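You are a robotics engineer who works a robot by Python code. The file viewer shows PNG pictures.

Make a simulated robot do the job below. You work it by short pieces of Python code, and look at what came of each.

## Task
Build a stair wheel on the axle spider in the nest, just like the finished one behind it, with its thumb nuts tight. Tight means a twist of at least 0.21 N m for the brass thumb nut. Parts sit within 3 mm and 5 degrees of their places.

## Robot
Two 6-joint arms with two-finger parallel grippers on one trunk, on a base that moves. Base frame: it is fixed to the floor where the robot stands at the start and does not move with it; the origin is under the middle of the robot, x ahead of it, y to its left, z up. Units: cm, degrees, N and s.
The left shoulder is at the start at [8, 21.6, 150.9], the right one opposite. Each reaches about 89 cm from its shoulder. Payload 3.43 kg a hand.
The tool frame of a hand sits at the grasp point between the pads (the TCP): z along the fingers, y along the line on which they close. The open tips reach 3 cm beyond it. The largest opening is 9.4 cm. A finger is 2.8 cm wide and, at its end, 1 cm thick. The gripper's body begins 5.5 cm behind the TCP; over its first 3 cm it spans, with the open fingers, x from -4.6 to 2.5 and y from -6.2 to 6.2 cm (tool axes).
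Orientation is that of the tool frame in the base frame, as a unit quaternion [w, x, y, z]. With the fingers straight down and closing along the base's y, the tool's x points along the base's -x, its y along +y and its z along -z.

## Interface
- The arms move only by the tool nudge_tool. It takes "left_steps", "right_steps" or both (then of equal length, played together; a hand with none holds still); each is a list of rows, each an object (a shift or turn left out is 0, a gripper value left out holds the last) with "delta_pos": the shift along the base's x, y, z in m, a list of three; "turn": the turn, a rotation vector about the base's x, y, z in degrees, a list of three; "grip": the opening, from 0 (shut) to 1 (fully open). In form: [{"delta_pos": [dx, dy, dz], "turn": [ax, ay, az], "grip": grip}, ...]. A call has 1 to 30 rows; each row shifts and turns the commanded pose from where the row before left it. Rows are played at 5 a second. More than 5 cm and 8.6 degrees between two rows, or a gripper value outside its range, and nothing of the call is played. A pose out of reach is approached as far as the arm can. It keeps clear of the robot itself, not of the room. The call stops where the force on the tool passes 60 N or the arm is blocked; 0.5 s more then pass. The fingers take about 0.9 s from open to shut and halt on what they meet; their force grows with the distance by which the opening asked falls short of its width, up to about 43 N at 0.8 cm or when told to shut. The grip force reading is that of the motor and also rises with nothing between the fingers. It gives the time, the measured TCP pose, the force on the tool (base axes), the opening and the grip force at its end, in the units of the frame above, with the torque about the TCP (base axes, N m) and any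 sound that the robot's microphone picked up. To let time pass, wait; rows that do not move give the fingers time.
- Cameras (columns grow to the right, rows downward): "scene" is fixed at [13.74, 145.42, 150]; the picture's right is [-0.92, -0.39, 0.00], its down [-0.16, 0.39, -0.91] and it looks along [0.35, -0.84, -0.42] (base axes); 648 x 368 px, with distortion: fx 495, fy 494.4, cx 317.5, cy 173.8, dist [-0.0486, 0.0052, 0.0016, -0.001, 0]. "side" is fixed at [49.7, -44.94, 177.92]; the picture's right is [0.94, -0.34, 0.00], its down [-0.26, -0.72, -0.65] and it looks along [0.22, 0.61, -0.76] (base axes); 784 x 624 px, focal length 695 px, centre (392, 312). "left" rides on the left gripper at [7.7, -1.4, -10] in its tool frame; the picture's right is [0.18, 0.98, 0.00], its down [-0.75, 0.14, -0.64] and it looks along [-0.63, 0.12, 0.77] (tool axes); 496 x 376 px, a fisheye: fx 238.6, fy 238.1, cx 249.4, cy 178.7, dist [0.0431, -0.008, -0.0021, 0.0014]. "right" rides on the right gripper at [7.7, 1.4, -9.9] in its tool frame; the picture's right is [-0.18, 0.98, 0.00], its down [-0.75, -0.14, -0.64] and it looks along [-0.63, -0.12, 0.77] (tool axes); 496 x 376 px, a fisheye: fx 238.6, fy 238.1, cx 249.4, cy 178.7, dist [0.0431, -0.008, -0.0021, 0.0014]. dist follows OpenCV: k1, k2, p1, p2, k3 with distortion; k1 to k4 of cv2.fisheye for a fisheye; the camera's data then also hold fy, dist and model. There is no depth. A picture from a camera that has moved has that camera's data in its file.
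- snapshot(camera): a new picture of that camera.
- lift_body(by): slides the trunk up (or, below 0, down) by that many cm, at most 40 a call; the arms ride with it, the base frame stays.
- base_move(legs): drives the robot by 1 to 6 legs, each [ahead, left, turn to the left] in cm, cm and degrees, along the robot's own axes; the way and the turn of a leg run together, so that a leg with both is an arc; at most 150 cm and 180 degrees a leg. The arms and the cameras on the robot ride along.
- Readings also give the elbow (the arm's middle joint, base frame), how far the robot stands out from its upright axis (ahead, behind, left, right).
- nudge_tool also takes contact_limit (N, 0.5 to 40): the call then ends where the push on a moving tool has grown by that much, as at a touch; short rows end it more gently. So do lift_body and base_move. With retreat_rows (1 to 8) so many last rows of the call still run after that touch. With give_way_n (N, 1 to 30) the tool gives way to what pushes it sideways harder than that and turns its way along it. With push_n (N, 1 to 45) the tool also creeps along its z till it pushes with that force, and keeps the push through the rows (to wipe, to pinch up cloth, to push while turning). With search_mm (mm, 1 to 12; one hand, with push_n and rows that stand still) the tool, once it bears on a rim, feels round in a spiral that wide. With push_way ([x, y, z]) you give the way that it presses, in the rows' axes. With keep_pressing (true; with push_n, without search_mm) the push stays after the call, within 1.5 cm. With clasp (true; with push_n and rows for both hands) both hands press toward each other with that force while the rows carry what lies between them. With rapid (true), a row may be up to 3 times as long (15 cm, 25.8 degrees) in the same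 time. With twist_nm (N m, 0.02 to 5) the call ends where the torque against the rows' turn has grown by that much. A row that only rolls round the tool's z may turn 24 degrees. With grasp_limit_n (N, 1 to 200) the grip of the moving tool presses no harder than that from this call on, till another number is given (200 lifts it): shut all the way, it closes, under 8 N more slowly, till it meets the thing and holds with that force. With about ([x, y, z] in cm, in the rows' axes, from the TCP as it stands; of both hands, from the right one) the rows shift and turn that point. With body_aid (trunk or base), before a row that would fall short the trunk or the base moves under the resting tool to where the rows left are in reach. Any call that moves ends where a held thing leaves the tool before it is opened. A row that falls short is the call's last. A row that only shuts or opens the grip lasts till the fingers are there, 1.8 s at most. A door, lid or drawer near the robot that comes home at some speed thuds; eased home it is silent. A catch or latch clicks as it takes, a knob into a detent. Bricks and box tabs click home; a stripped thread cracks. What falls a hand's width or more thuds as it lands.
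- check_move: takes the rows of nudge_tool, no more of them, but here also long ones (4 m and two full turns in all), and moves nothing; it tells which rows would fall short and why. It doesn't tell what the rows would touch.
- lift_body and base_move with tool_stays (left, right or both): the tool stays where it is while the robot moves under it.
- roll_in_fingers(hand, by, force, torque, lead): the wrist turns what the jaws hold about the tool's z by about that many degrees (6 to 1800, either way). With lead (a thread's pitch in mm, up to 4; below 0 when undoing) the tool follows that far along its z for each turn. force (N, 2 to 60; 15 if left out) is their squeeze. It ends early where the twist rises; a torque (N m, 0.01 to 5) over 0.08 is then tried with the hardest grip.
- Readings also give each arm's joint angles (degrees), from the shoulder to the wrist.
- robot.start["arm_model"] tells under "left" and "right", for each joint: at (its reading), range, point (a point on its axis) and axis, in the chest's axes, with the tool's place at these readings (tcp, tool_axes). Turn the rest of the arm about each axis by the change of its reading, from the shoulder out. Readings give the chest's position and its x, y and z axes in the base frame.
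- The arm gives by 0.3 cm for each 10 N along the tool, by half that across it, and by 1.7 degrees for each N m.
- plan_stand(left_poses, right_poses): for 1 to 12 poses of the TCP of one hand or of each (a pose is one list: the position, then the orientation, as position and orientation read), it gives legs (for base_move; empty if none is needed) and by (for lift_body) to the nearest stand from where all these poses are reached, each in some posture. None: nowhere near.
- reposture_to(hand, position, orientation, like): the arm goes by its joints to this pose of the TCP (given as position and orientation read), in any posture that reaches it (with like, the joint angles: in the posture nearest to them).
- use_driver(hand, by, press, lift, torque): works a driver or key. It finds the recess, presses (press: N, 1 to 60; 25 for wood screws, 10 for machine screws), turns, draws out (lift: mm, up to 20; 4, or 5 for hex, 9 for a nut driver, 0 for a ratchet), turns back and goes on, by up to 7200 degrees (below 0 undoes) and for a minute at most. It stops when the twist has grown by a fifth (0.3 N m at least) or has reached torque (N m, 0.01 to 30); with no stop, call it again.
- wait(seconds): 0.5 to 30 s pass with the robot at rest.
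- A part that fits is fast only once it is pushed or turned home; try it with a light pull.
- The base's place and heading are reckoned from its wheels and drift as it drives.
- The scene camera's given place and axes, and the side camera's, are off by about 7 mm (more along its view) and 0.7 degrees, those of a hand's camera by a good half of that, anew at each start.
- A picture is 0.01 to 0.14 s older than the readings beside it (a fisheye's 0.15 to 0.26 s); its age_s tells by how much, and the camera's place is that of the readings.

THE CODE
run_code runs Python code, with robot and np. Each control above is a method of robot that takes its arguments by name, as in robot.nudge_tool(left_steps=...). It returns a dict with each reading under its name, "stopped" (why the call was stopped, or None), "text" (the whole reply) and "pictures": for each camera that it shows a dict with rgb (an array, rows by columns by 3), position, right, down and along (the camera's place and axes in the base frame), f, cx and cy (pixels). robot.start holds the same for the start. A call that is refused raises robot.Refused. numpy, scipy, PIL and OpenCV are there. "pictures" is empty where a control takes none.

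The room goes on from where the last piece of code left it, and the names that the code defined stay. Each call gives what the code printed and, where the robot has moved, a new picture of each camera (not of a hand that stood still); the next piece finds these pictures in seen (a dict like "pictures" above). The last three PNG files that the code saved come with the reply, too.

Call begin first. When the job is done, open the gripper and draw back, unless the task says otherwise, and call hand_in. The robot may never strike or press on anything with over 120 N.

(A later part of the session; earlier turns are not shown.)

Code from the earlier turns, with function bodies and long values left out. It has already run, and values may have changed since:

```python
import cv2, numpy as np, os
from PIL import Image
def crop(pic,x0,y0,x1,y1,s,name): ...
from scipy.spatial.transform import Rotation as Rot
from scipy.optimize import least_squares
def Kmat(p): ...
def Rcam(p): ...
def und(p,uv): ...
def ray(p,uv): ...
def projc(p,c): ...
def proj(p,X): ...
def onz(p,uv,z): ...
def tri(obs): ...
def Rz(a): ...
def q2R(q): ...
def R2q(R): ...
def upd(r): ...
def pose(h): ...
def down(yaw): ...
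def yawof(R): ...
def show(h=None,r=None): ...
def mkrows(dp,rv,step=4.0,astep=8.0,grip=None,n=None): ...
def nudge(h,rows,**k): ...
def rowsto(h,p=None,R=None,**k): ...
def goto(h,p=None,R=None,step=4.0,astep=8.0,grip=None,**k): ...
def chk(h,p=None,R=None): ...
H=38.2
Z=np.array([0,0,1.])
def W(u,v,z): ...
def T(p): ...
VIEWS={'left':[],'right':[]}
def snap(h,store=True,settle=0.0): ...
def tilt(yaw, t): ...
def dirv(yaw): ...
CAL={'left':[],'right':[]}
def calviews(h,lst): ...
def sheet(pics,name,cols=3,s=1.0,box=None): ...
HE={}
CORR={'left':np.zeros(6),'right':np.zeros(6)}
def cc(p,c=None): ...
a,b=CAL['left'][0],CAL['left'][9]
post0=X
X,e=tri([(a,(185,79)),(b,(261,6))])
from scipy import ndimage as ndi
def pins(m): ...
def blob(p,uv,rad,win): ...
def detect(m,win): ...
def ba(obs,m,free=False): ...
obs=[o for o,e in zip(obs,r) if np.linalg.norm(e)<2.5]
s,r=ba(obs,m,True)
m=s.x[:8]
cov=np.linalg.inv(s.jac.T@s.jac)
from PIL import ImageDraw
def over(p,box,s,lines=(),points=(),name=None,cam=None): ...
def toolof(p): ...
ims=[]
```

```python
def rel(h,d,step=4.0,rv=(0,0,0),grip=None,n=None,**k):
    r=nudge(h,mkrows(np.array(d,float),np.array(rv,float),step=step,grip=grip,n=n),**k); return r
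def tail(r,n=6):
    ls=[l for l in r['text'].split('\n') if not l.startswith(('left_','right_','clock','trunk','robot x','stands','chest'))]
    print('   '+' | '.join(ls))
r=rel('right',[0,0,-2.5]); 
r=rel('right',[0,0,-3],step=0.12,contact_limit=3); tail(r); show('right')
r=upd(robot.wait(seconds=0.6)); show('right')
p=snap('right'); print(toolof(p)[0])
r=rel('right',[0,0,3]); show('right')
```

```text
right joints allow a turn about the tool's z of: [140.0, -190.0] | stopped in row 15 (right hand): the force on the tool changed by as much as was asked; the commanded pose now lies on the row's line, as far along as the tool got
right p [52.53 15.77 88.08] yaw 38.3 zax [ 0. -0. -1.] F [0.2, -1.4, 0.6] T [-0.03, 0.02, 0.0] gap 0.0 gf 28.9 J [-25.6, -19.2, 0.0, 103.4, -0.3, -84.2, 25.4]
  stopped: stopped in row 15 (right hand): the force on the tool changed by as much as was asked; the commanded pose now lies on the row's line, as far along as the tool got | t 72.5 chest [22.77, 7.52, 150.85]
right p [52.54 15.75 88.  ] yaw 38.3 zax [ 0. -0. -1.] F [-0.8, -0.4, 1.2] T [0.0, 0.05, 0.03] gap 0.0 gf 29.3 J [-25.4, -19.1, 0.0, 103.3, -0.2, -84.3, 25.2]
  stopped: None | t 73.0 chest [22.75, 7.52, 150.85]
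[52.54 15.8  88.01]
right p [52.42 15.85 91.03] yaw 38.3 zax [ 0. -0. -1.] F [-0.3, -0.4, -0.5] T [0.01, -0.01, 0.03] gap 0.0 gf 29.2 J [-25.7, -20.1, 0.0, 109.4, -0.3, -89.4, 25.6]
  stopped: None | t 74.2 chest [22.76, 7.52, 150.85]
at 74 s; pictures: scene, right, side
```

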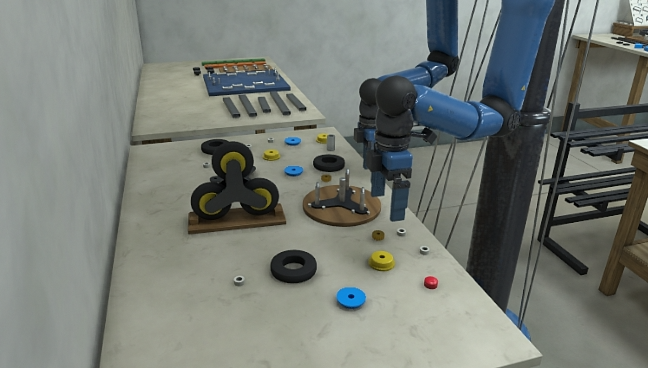

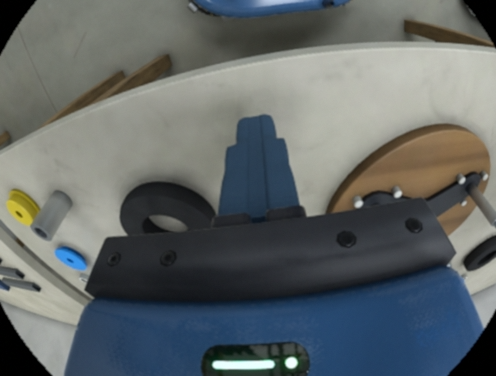

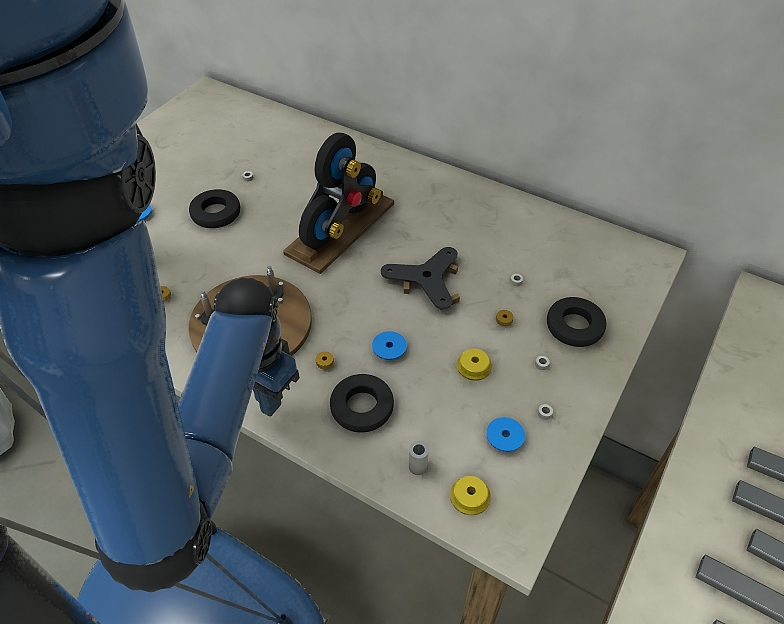

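```python
TZ=85.0
def circ(c,r,z=None,n=48):
    a=np.linspace(0,2*np.pi,n+1); c=np.array(c,float)
    return np.c_[c[0]+r*np.cos(a),c[1]+r*np.sin(a),np.full(n+1,c[2] if z is None else z)]
def px(box,s,x,y): return np.array([box[0]+x/s-0.5,box[1]+y/s-0.5])
l1=cc(CAL['left'][1]); r5=cc(CAL['right'][5]); l0=cc(CAL['left'][0]); r0=cc(CAL['right'][0])
B1=(140,20);B5=(160,30);B0=(130,80)
for nm,o in {'A2':[(l1,px(B1,5,97,258)),(r5,px(B5,6,132,572)),(l0,px(B0,5,298,170)),(r0,px(B0,5,316,918-700))],
             'A1':[(l1,px(B1,5,879,382)),(r5,px(B5,6,916,432)),(l0,px(B0,5,973,278)),(r0,px(B0,5,1041,794-700))],
             'A0':[(l1,px(B1,5,414,826)),(r5,px(B5,6,617,896)),(l0,px(B0,5,558,638)),(r0,px(B0,5,757,1304-700))]}.items():
    X,e=tri(o); d=X[:2]-m[:2]; print(nm,T(X),np.linalg.norm(d),np.degrees(np.arctan2(d[1],d[0]))-H,e)
NC=np.array([m[0],m[1],0]); PH=m[2]
AX=[NC+7.0*dirv(H+PH+120*k) for k in range(3)]
def nestlines():
    L=[(circ(NC,0.7,92.9),'red'),(circ(NC,0.7,86.6),'red')]
    for a in AX: L+=[(circ(a,0.3,92.9),'red'),(circ(a,0.5,91.1),'lime'),(circ(a,0.5,86.6),'cyan'),(circ(a,1.5,86.6),'yellow')]
    L.append((circ(NC,10.5,86.0,96),'yellow'))
    return L
over(CAL['left'][1],(140,20,360,200),6,nestlines(),name='a.png')
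over(CAL['right'][5],(150,0,350,200),6,nestlines(),name='b.png');
```

```text
A2 [ 60.86 -10.71  92.6 ] 6.867760704460285 -118.16616984125012 [array([ 0.2, -0.8]), array([-0. , -0.3]), array([-0.3,  1. ]), array([0.1, 0.1])]
A1 [60.72  1.16 92.63] 6.719531716144125 120.19990899160332 [array([ 0.2, -0.4]), array([-0.2, -0.2]), array([-0.5,  0.8]), array([ 0.4, -0.3])]
A0 [70.74 -4.61 92.94] 6.639295069592677 0.3481509091174573 [array([ 0.1, -0. ]), array([-0.1, -0.2]), array([0.1, 0.3]), array([-0.2, -0.1])]
at 74 s; pictures: a.png, b.png
```

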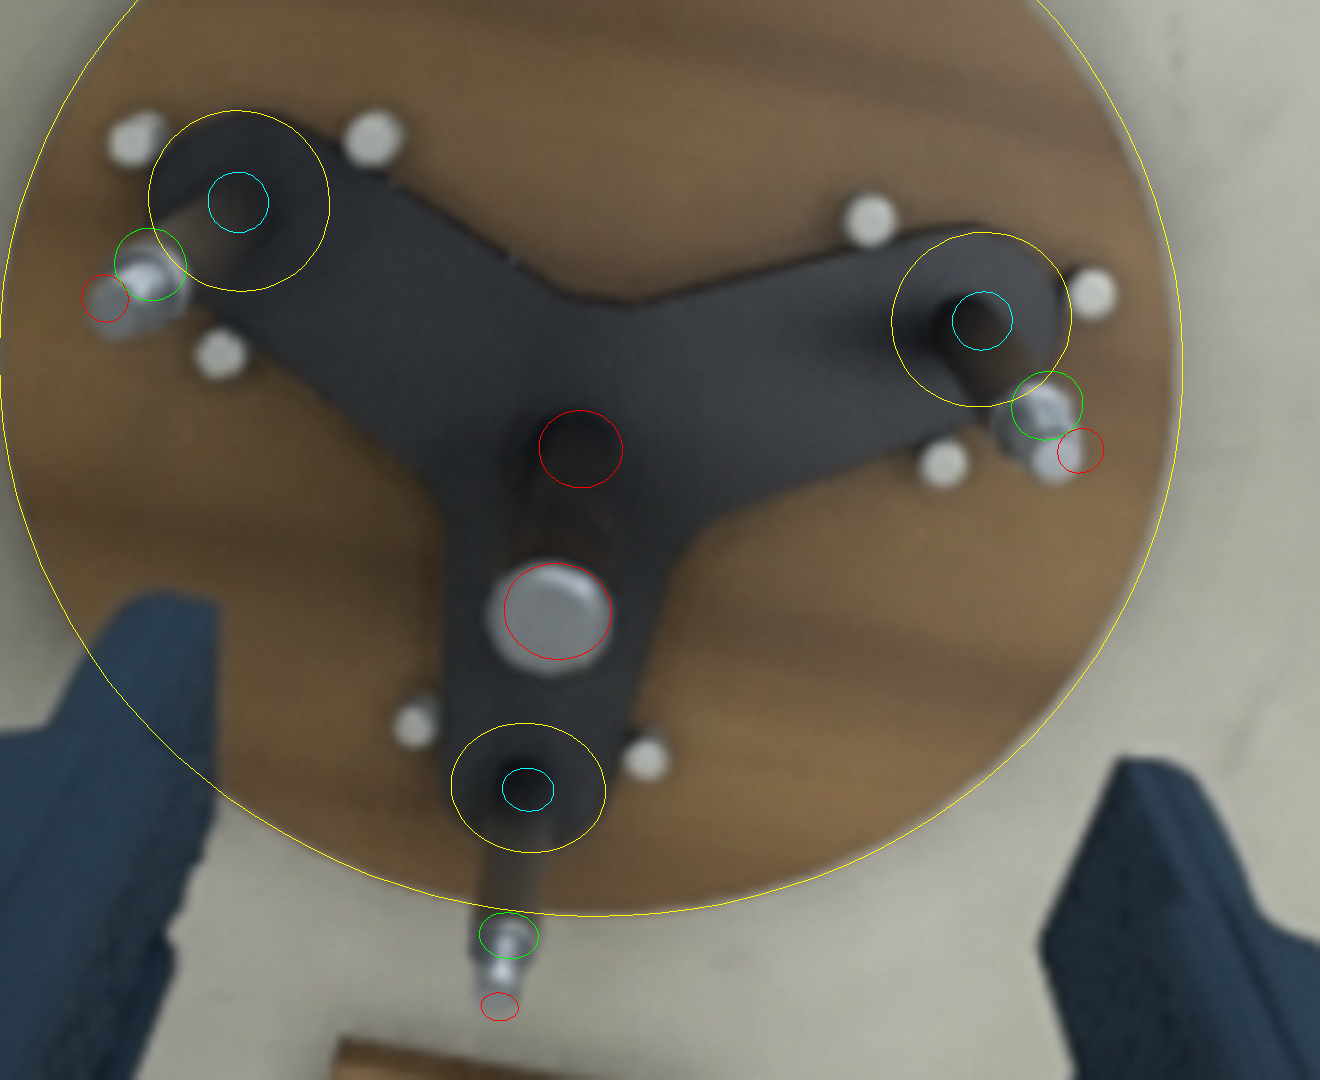

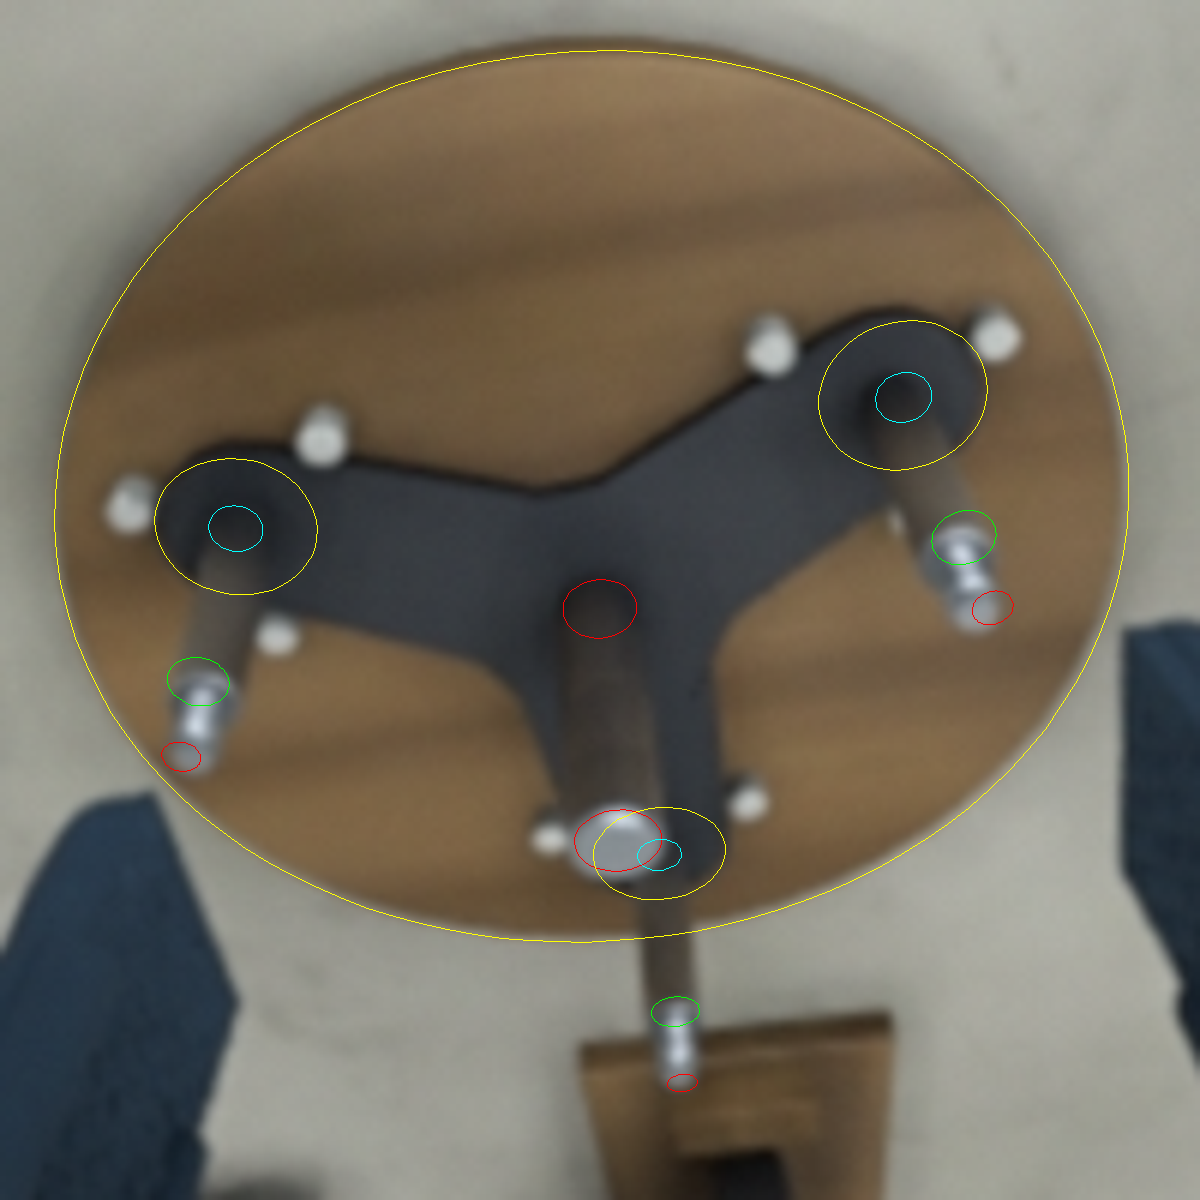

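```python
keys=[(h,i) for h in CAL for i in range(len(CAL[h]))]
CAMS=[cc(CAL[k[0]][k[1]],CORR[k[0]]+s.x[20+6*n:26+6*n]) for n,k in enumerate(keys)]
def rect(q,c,half,ppc,yaw=None):
    # top view on the plane z=c[2]; picture up = +u (or the given yaw), picture right = -v
    yaw=H if yaw is None else yaw
    n=int(2*half*ppc); g=(np.arange(n)+0.5)/ppc-half; xx,yy=np.meshgrid(g,g)
    X=np.array(c)+(-yy)[...,None]*dirv(yaw)+(-xx)[...,None]*dirv(yaw+90)
    uv=proj(q,X.reshape(-1,3)).reshape(n,n,2).astype(np.float32)
    return cv2.remap(q['rgb'],uv[...,0],uv[...,1],cv2.INTER_CUBIC)
def mark(im,ppc,rs,col=(255,0,0)):
    im=np.ascontiguousarray(im.astype(np.uint8)); n=im.shape[0]; c=int((n-1)/2*16)
    for r in rs: cv2.circle(im,(c,c),int(r*ppc*16),col,1,cv2.LINE_AA,4)
    cv2.drawMarker(im,(n//2,n//2),col,cv2.MARKER_CROSS,8); return im
AX=[NC+6.75*dirv(H+PH+120*k) for k in range(3)]
ims=[]
for a,r in zip(AX+[NC],(0.4,0.4,0.4,0.8)):
    for z in (92.5,92.7,92.9,93.1):
        st=np.median([rect(q,a+z*Z,1.2,110) for q in CAMS],0); ims.append(mark(np.clip(st*1.5,0,255),110,[r]))
sheet(ims,'a.png',4)
```

```text
at 74 s; pictures: a.png
```

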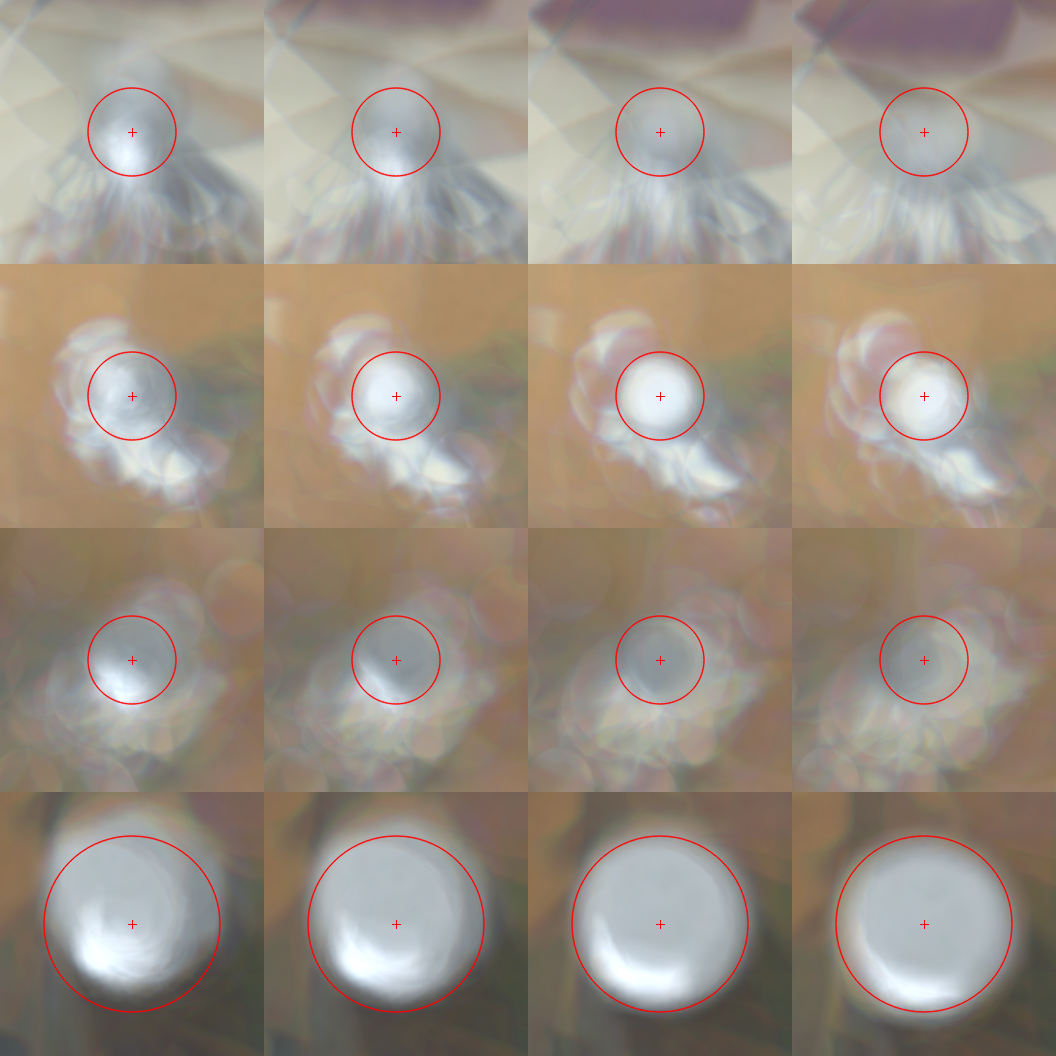

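```python
goto('right',W(55,-28,100),down(H),grip=1.0)
def look(h,c,dy=0,back=3,z=96,t=0,lat=0,grip=1.0):
    y=H+dy; p=np.array([c[0],c[1],0])-back*dirv(y)+lat*dirv(y+90)+z*Z
    k=chk(h,p,tilt(y,t))
    if 'every row' not in k: print('SKIP',k[:300]); return None
    goto(h,p,tilt(y,t),grip=grip); return snap(h,settle=0.6)
SV={}
SV['a']=look('left',W(55,16,0),0,2,96)
SV['b']=look('left',W(55,16,0),-70,5,95)
SV['c']=look('left',W(58,24,0),-90,8,93,20)
SV['d']=look('left',W(62,26,0),-20,4,96)
SV['e']=look('left',W(76,24,0),0,6,96)
SV['f']=look('left',W(78,24,0),-70,6,95,10)
sheet([SV[k] for k in 'abcdef' if SV[k]],'a.png',3,1.3,(60,0,440,260))
```

```text
at 90 s; pictures: scene, right, left, side, a.png
```

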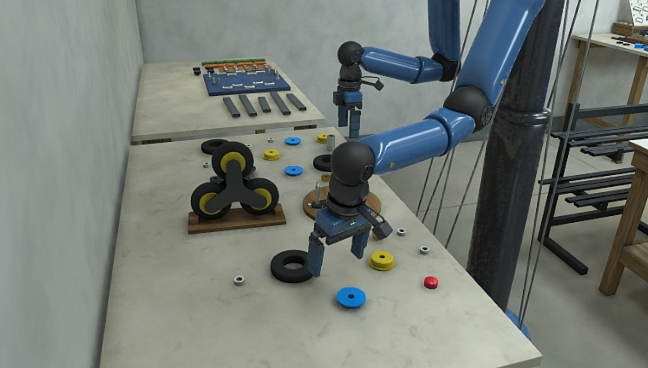

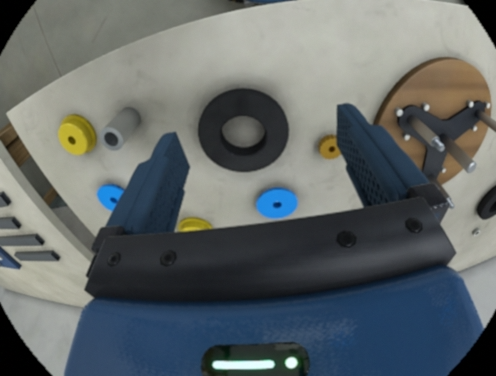

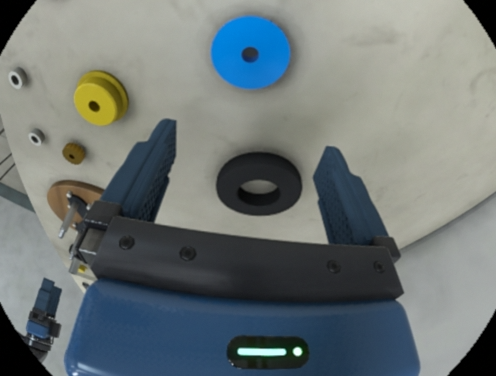

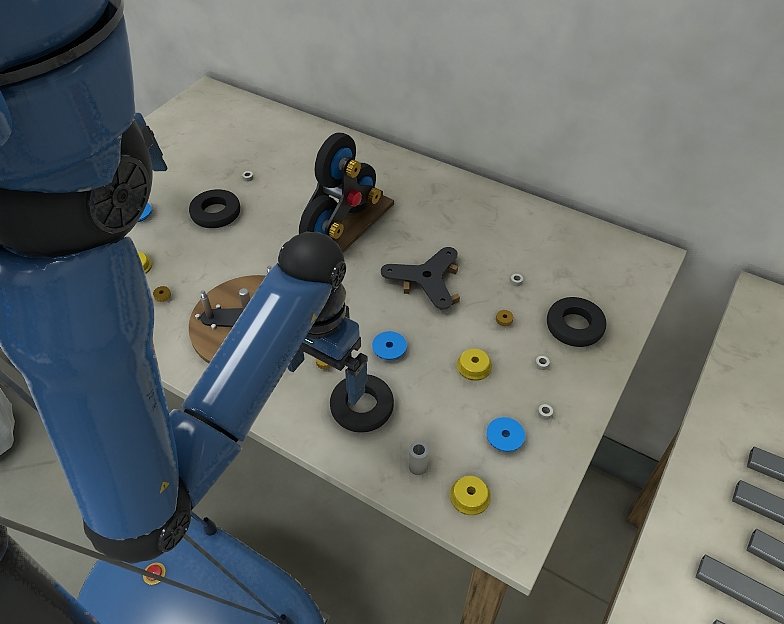

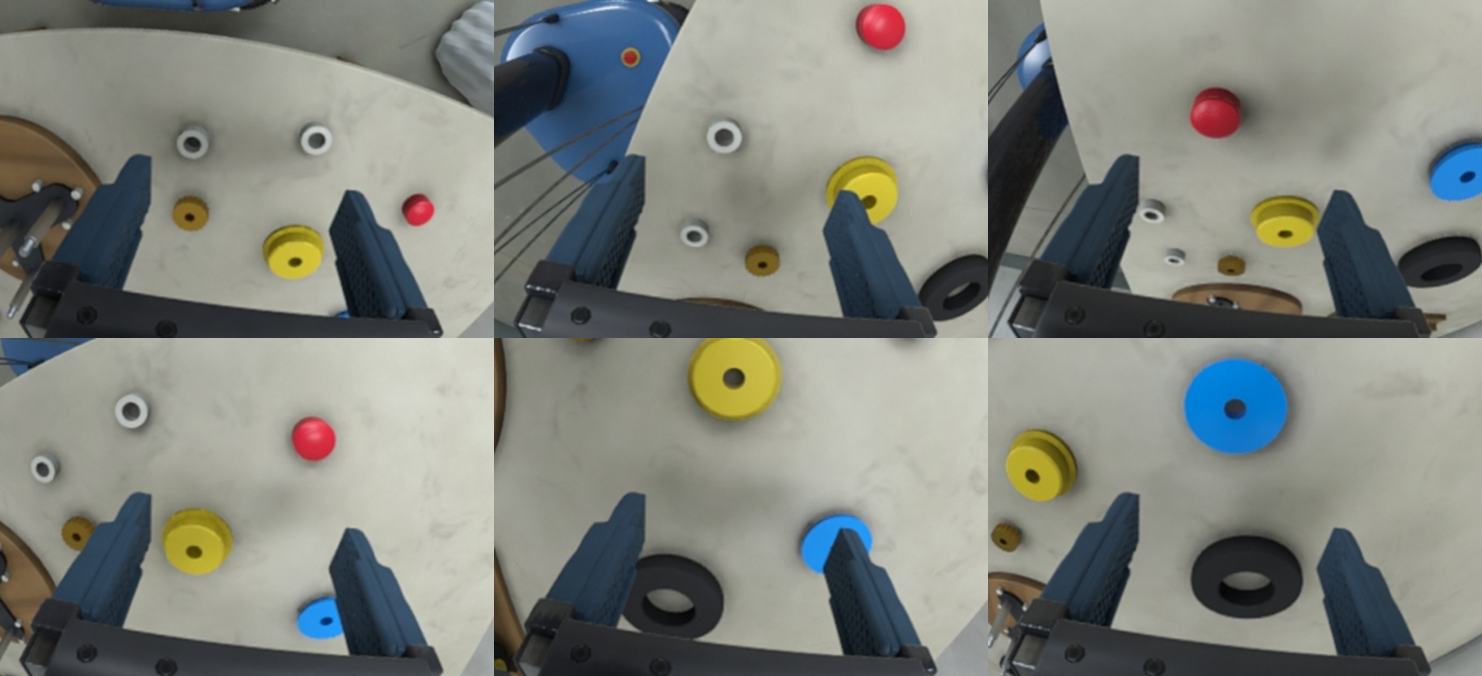

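```python
def sp(k,x,y):
    i='abcdef'.index(k); return (cc(SV[k]),np.array([(x-494*(i%3))/1.3+60-0.5,(y-338*(i//3))/1.3-0.5]))
PT={}
for nm,o in {'sp4':[sp('a',192,144),sp('b',694,236),sp('c',1174,260),sp('d',43,469)],
 'sp5':[sp('a',316.5,140),sp('b',724,137),sp('c',1153,214),sp('d',131,411)],
 'nutL':[sp('a',189.5,217),sp('b',762.5,264),sp('c',1231,270),sp('d',76,537)],
 'yelL':[sp('a',295,262),sp('c',1285,234),sp('d',194,552),sp('e',734,378),sp('f',1032,476)],
 'blueL':[sp('c',1467,177),sp('d',326,621),sp('f',1235,409)],
 'cap':[sp('a',419,211),sp('b',881,27),sp('c',1215,115),sp('d',314,440)],
 'tyreL':[sp('e',668,603),sp('f',1246,586),sp('c',1441,267)]}.items():
    X,e=tri(o); PT[nm]=X; print(nm,T(X),np.ravel(e))
def ov(p,c,prof,half=None,size=420,cam=None):
    q=cam or cc(p); uv=proj(q,np.array([c[0],c[1],np.mean([z for r,z in prof])]))[0]
    if half is None: half=int(max(r for r,z in prof)*238/np.linalg.norm(q['position']-np.array([c[0],c[1],prof[0][1]]))*1.35+8)
    x,y=int(uv[0]),int(uv[1]); cols=['red','lime','cyan','magenta','yellow','orange']
    return over(p,(x-half,y-half,x+half,y+half),size/(2*half),[(circ(c,r,z),cols[i%6]) for i,(r,z) in enumerate(prof)],cam=q)
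ims=[ov(SV['a'],PT['sp4'],[(1.1,86),(0.63,86),(1.1,85)]),ov(SV['b'],PT['sp5'],[(1.1,86),(0.63,86),(1.1,85)]),ov(SV['c'],PT['sp5'],[(1.1,86),(0.63,86),(1.1,85)]),
ov(SV['a'],PT['nutL'],[(1.5,86.4),(0.4,86.4),(1.5,85.5)]),ov(SV['c'],PT['yelL'],[(2.4,87),(0.63,87),(2.9,85)]),ov(SV['e'],PT['yelL'],[(2.4,87),(0.63,87),(2.9,85)]),
ov(SV['f'],PT['blueL'],[(2.9,86),(0.63,86)]),ov(SV['f'],PT['tyreL'],[(4.75,87),(2.4,87),(4.75,85)]),ov(SV['c'],PT['cap'],[(1.3,86.3),(1.3,85)])]
sheet(ims,'a.png',3)
```

```text
sp4 [54.22 12.18 85.63] [-0.1  0.6  0.1  0.3  0.1 -0.2 -0.2 -0.8]
sp5 [52.27 20.7  85.56] [-0.8  0.6  0.5  0.6 -0.9 -0.2  0.7 -0.7]
nutL [60.45 12.58 86.06] [-0.   0.5 -0.4  0.7  0.  -0.2  0.5 -0.7]
yelL [63.34 22.26 86.53] [-0.   0.3 -0.1 -0.4  0.3 -0.9 -0.4  1.2 -0.7  0.7]
blueL [74.   32.51 85.93] [ 0.4 -0.4  0.4 -0.3 -0.6  1.3]
cap [56.29 31.98 85.56] [-0.4  0.7  0.2  0.8 -0.1 -0.2  0.5 -1.6]
tyreL [82.8  19.66 86.11] [ 0.   1.2 -0.  -0.6 -0.7 -0.2]
at 90 s; pictures: a.png
```

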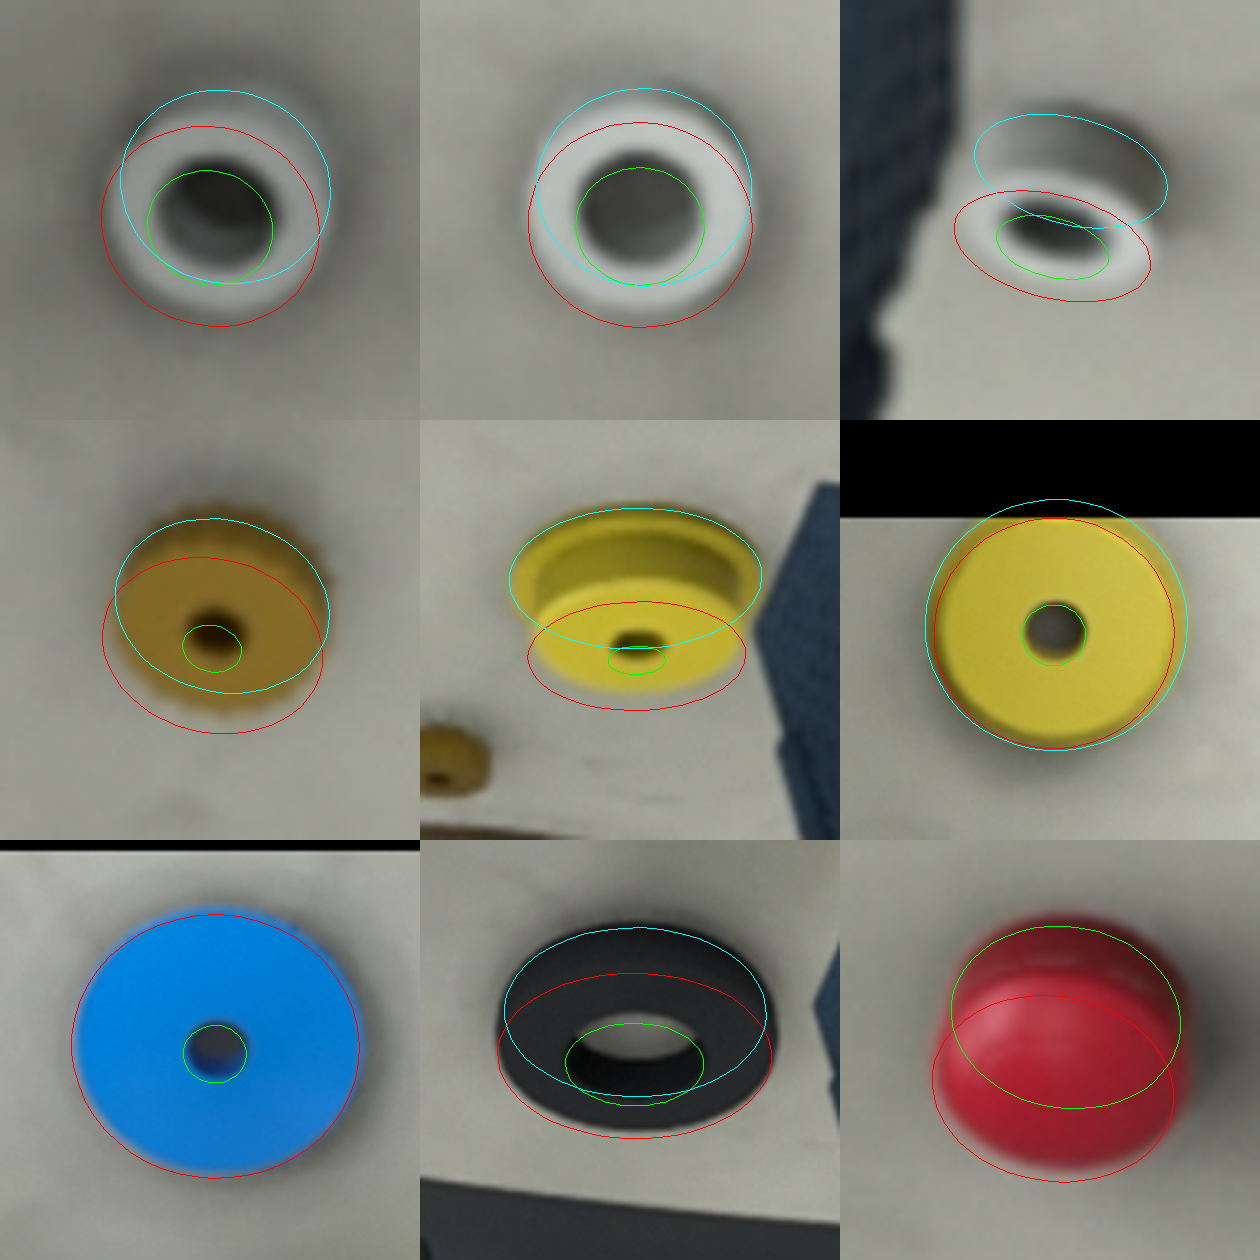

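```python
goto('left',W(68,30,96),down(H-20),grip=0.0)
goto('left',W(65,31,89.3),down(H),grip=0.0)
r=rel('left',[0,0,-2.4],step=0.08,contact_limit=3); tail(r); show('left')
p=snap('left',settle=0.6); show('left'); print(toolof(p)[0]); TL=p
r=rel('left',[0,0,6]); show('left')
over(p,(100,40,400,250),4,name='a.png');
```

```text
left joints allow a turn about the tool's z of: [140.0, -200.0] | stopped in row 20 (left hand): the force on the tool changed by as much as was asked; the commanded pose now lies on the row's line, as far along as the tool got
left p [32.07 64.63 87.93] yaw 38.3 zax [ 0.  0. -1.] F [0.6, 0.6, -0.1] T [0.02, 0.04, -0.03] gap 0.0 gf 30.5 J [27.1, 6.1, 0.0, 78.4, 0.1, -84.4, -27.1]
  stopped: stopped in row 20 (left hand): the force on the tool changed by as much as was asked; the commanded pose now lies on the row's line, as far along as the tool got | t 97.4 chest [22.73, 7.55, 150.91]
left p [32.07 64.63 87.93] yaw 38.3 zax [ 0.  0. -1.] F [0.2, 0.0, 0.5] T [0.0, 0.04, 0.02] gap 0.0 gf 30.7 J [27.1, 6.1, 0.0, 78.4, 0.1, -84.4, -27.1]
  stopped: None | t 98.0 chest [22.73, 7.56, 150.91]
[31.96 64.58 88.11]
left p [32.09 64.45 94.02] yaw 38.3 zax [ 0.  0. -1.] F [-0.2, -0.5, -0.8] T [0.0, -0.01, 0.01] gap 0.0 gf 31.1 J [26.9, 4.6, 0.0, 91.1, 0.2, -95.5, -26.9]
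  stopped: None | t 98.9 chest [22.75, 7.6, 150.91]
at 99 s; pictures: scene, left, side, a.png
```

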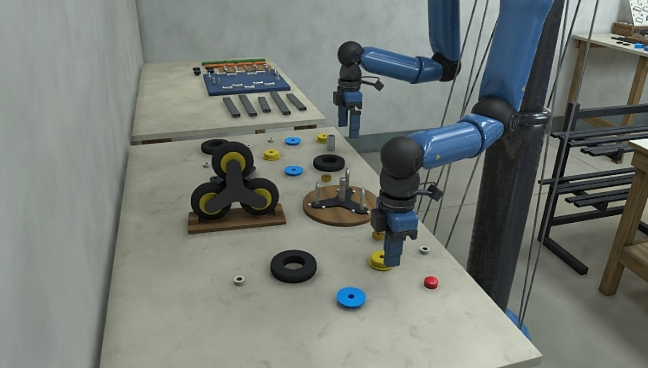

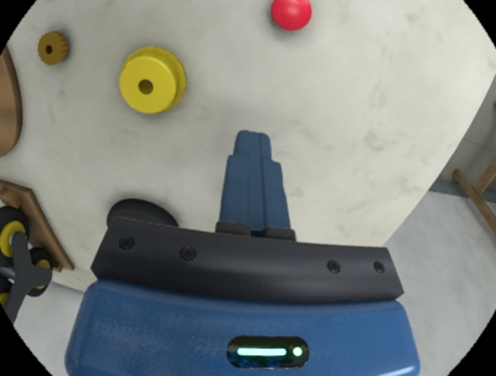

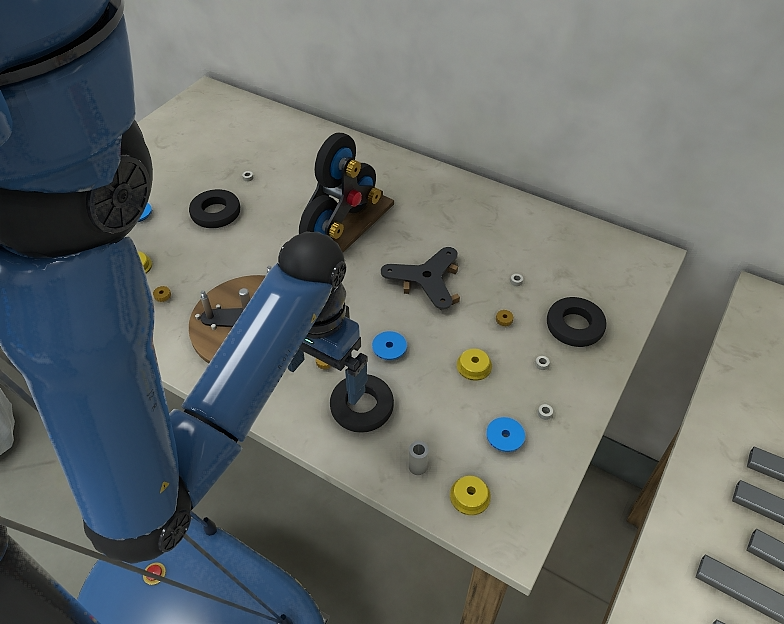

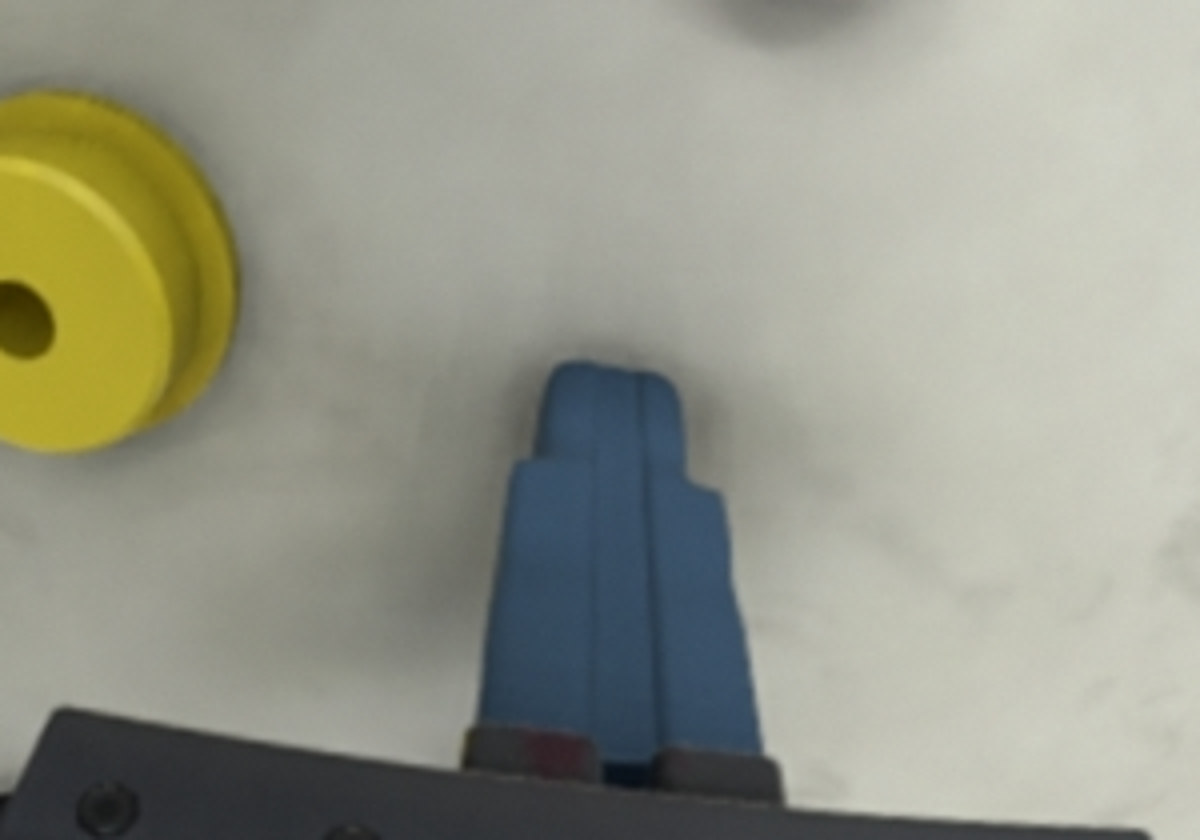

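```python
def fingermask(p,gap=None,grow=2):
    q=cc(p); tp,R=toolof(p); g=(p['gap'] if gap is None else gap)/2; M=np.zeros((376,496),np.uint8)
    for sg in (1,-1):
        for (y0,y1,z0,z1,w) in ((g,g+1.05,3.02,0.5,1.45),(g,g+1.6,0.9,-5.5,1.55)):
            c=np.array([[x,sg*y,z] for x in (-w,w) for y in (y0,y1) for z in np.linspace(z0,z1,4)])
            cv2.fillConvexPoly(M,cv2.convexHull(np.round(proj(q,tp+c@R.T)).astype(np.int32)),1)
    poly=[(0,205),(105,215),(250,234),(400,243),(496,240),(496,376),(0,376)] if p['hand']=='left' else [(0,230),(100,233),(260,217),(425,194),(496,190),(496,376),(0,376)]
    cv2.fillPoly(M,[np.array(poly,np.int32)],1)
    yy,xx=np.mgrid[:376,:496]; M[np.hypot(xx-249,yy-179)>265]=1; M[:2]=1
    return cv2.dilate(M,np.ones((2*grow+1,2*grow+1),np.uint8))>0
def samp(img,uv):
    return np.stack([ndi.map_coordinates(img[...,k],[uv[...,1],uv[...,0]],order=1,mode='nearest') for k in range(img.shape[2])],-1)
def edges(q,img,M,X,Xn,w,sign=0,thr=3):
    uv=proj(q,X); t=proj(q,Xn[0])-uv; t/=np.linalg.norm(t,axis=1,keepdims=True)+1e-9; n=np.c_[t[:,1],-t[:,0]]
    o=proj(q,Xn[1])-uv; n*=np.sign((n*o).sum(1))[:,None]
    d=np.arange(-w-1,w+1.01,0.25); pts=uv[:,None]+d[None,:,None]*n[:,None]
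    I=samp(img,pts); G=(I[:,4:]-I[:,:-4]); dd=d[2:-2]
    g=np.linalg.norm(G,axis=2)
    if sign: g=g*(np.sign(G.sum(2))==sign)
    k=(g*np.exp(-0.5*(dd/(w*1.2))**2)).argmax(1); ii=np.arange(len(k))
    # subpixel: centroid of the peak
    wgt=np.clip(g-0.7*g[ii,k][:,None],0,None)*(np.abs(dd[None]-dd[k][:,None])<=2); off=(wgt*dd).sum(1)/(wgt.sum(1)+1e-9)
    e=uv+off[:,None]*n; xi=np.clip(np.round(e).astype(int),0,[495,375])
    ok=(g[ii,k]>thr)&(k>0)&(k<len(dd)-1)&~M[xi[:,1],xi[:,0]]&(e[:,0]>1)&(e[:,0]<494)&(e[:,1]>1)
    return e,n,ok
def fitc(pics,model,x0,ws=(5,3,2,2),cams=None,prior=None,masks=None,n=60,verbose=False):
    # model(x)-> list of (centre3, r, mode, sign); mode all/near/far ; sign=+1 if brighter outwards
    x=np.array(x0,float); cams=cams or [cc(p) for p in pics]
    imgs=[ndi.gaussian_filter(p['rgb'].astype(float),(0.6,0.6,0)) for p in pics]; Ms=masks or [fingermask(p) for p in pics]
    A=np.linspace(0,2*np.pi,n,endpoint=False); D=np.c_[np.cos(A),np.sin(A),0*A]; Tn=np.c_[-np.sin(A),np.cos(A),0*A]
    for w in ws:
        ob=[]
        for vi,q in enumerate(cams):
            for ci,(c,r,mode,sg) in enumerate(model(x)):
                X=c+r*D; v=q['position']-X; v/=np.linalg.norm(v,axis=1,keepdims=True); f=(v*D).sum(1)
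                sel={'all':f>-9,'near':f>0.05,'far':f<-0.05}[mode]
                if sel.sum()<3: continue
                e,nn,ok=edges(q,imgs[vi],Ms[vi],X[sel],(X[sel]+0.02*Tn[sel],X[sel]+0.02*D[sel]),w,sg)
                if ok.sum(): ob.append((vi,ci,np.where(sel)[0][ok],e[ok],nn[ok]))
        def res(x):
            md=model(x); o=[((proj(cams[vi],md[ci][0]+md[ci][1]*D[idx])-e)*nn).sum(1) for vi,ci,idx,e,nn in ob]
            if prior is not None: o.append((x-x0)/prior*0.5)
            return np.concatenate(o)
        sol=least_squares(res,x,loss='cauchy' if prior is None else 'soft_l1',f_scale=0.5); x=sol.x
    rr=res(x); return x,(len(rr),round(float(np.median(np.abs(rr))),2))
def ovm(p,md,size=400,cam=None,half=None):
    return ov(p,md[0][0],[(r,c[2]) for c,r,_,_ in md],size=size,cam=cam,half=half)
def P3(x,z): return np.array([x[0],x[1],z])
ims=[]
mY=lambda x:[(P3(x,x[2]),x[3],'far',0),(P3(x,x[2]),x[4],'all',1),(P3(x,x[5]),x[6],'near',0)]
pics=[SV[k] for k in 'acdef']+[TL]
x,e=fitc(pics,mY,[*PT['yelL'][:2],86.55,2.3,0.63,84.9,2.95]); print('yel',T(P3(x,0)),x[2:],e); ims+=[ovm(p,mY(x)) for p in (pics[0],pics[1],TL)]
mS=lambda x:[(P3(x,x[2]),x[3],'far',-1),(P3(x,x[2]),x[4],'all',1)]
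for k in ('sp4','sp5'):
    pics=[SV[k] for k in 'abcd']; x,e=fitc(pics,mS,[*PT[k][:2],85.65,1.05,0.62],ws=(3,2,2)); print(k,T(P3(x,0)),x[2:],e)
ims+=[ovm(p,mS(x)) for p in pics[:3]]
mT=lambda x:[(P3(x,x[2]),x[3],'far',1),(P3(x,x[2]),x[4],'near',-1),(P3(x,x[5]),x[3],'near',1),(P3(x,x[5]),x[4],'far',-1)]
pics=[SV[k] for k in 'cef']+[p for p in VIEWS['left'][:1]]+[v for v in VIEWS['left'] if np.linalg.norm(v['tp']-W(64,24,103))<1]
x,e=fitc(pics,mT,[*PT['tyreL'][:2],86.7,4.9,2.35,85.0]); print('tyre',T(P3(x,0)),x[2:],e); ims+=[ovm(p,mT(x)) for p in pics[1:4]]
sheet(ims,'a.png',3)
```

```text
yel [63.4  22.24  0.  ] [86.56  2.27  0.61 84.76  2.88] (682, 0.44)
sp4 [54.22 12.22  0.  ] [85.76  1.06  0.6 ] (360, 0.33)
sp5 [52.22 20.74  0.  ] [85.77  1.08  0.6 ] (354, 0.34)
tyre [82.79 19.81  0.  ] [86.68  4.85  2.38 85.  ] (470, 0.35)
at 99 s; pictures: a.png
```

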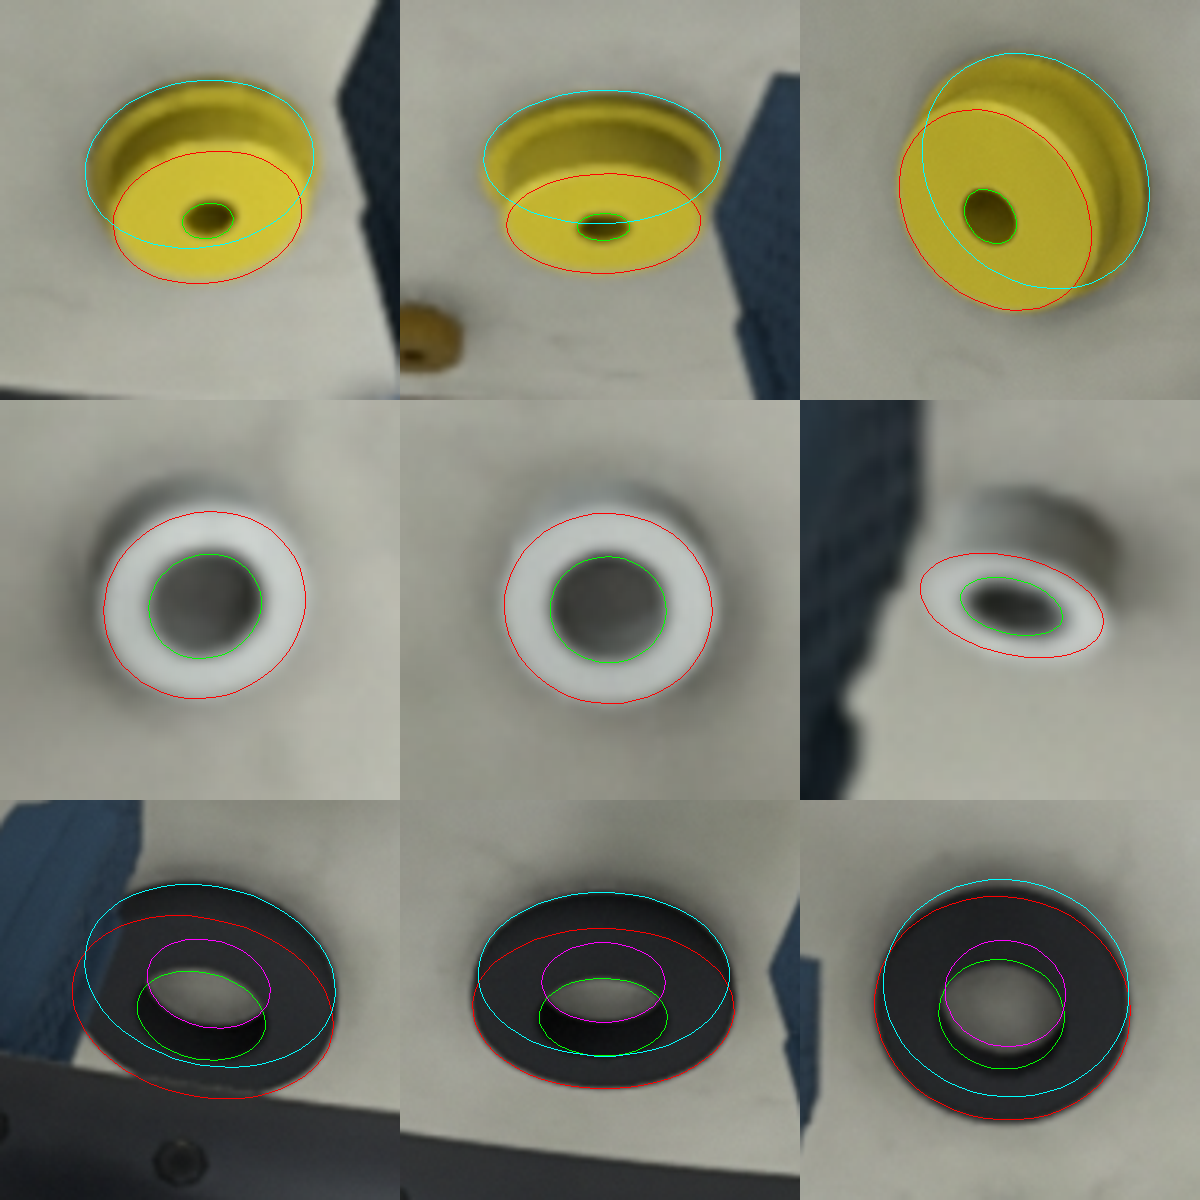

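```python
ZB=-0.1   # cameras see heights about this much too low
MODELS={
 'sp': dict(h=0.85,m=lambda c,t:[(P3(c,t),1.07,'far',-1),(P3(c,t),0.61,'all',1)]),
 'yel':dict(h=1.7,m=lambda c,t:[(P3(c,t),2.27,'far',0),(P3(c,t),0.61,'all',1),(P3(c,t-1.7),2.9,'near',0)]),
 'tyre':dict(h=1.8,m=lambda c,t:[(P3(c,t),4.85,'far',1),(P3(c,t),2.38,'near',-1),(P3(c,t-1.7),4.85,'near',1),(P3(c,t-1.7),2.38,'far',-1)]),
 'blue':dict(h=1.05,m=lambda c,t:[(P3(c,t),2.88,'far',0),(P3(c,t),0.61,'all',0)]),
}
def fitpart(p,kind,c0,top,ws=(7,4,2,2),name=None,size=500):
    f=MODELS[kind]['m']; md=lambda x:f(x,top)
    x,e=fitc([p],md,np.array(c0[:2],float),ws=ws)
    im=ovm(p,md(x),size=size)
    if name: Image.fromarray(im).save(name)
    return P3(x,top),e,im
def G(gap): return float(np.clip(gap/9.41,0,1))
def fine(h,p,R=None,tol=0.25):
    goto(h,p,R)
    a,Ra=pose(h)
    if np.linalg.norm(a-p)>tol or (R is not None and np.degrees(Rot.from_matrix(R@Ra.T).magnitude())>0.5): goto(h,p,R)
def hover(h,kind,c,yaw,gap,dz=2.5,top=None):
    top=TZ+MODELS[kind]['h'] if top is None else top
    goto(h,P3(c,top+3+dz),down(yaw),grip=G(gap)); p=snap(h,settle=0.6)
    x,e,im=fitpart(p,kind,c,top+ZB); tp,R=toolof(p)
    print('part',T(x),e,'tool',T(tp),'off(tool)',R.T@(x-tp)); return x,tp,im
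goto('left',W(56,14,95),down(H),grip=G(4.5))
x,tp,im=hover('left','sp',W(54.22,12.22,0),H,4.5,dz=1.0); Image.fromarray(im).save('a.png'); show('left')
```

```text
part [54.23 12.18 85.75] (91, 0.21) tool [54.12 12.16 89.57] off(tool) [-0.14  0.02  3.82]
left p [35.02 43.01 89.66] yaw 38.3 zax [-0.01 -0.   -1.  ] F [-0.4, 0.3, 1.5] T [-0.02, -0.02, 0.02] gap 4.56 gf 0.1 J [-2.7, -18.1, 0.0, 105.5, 0.1, -87.7, 2.8]
  stopped: None | t 102.0 chest [22.73, 7.57, 150.91]
at 102 s; pictures: scene, left, side, a.png
```

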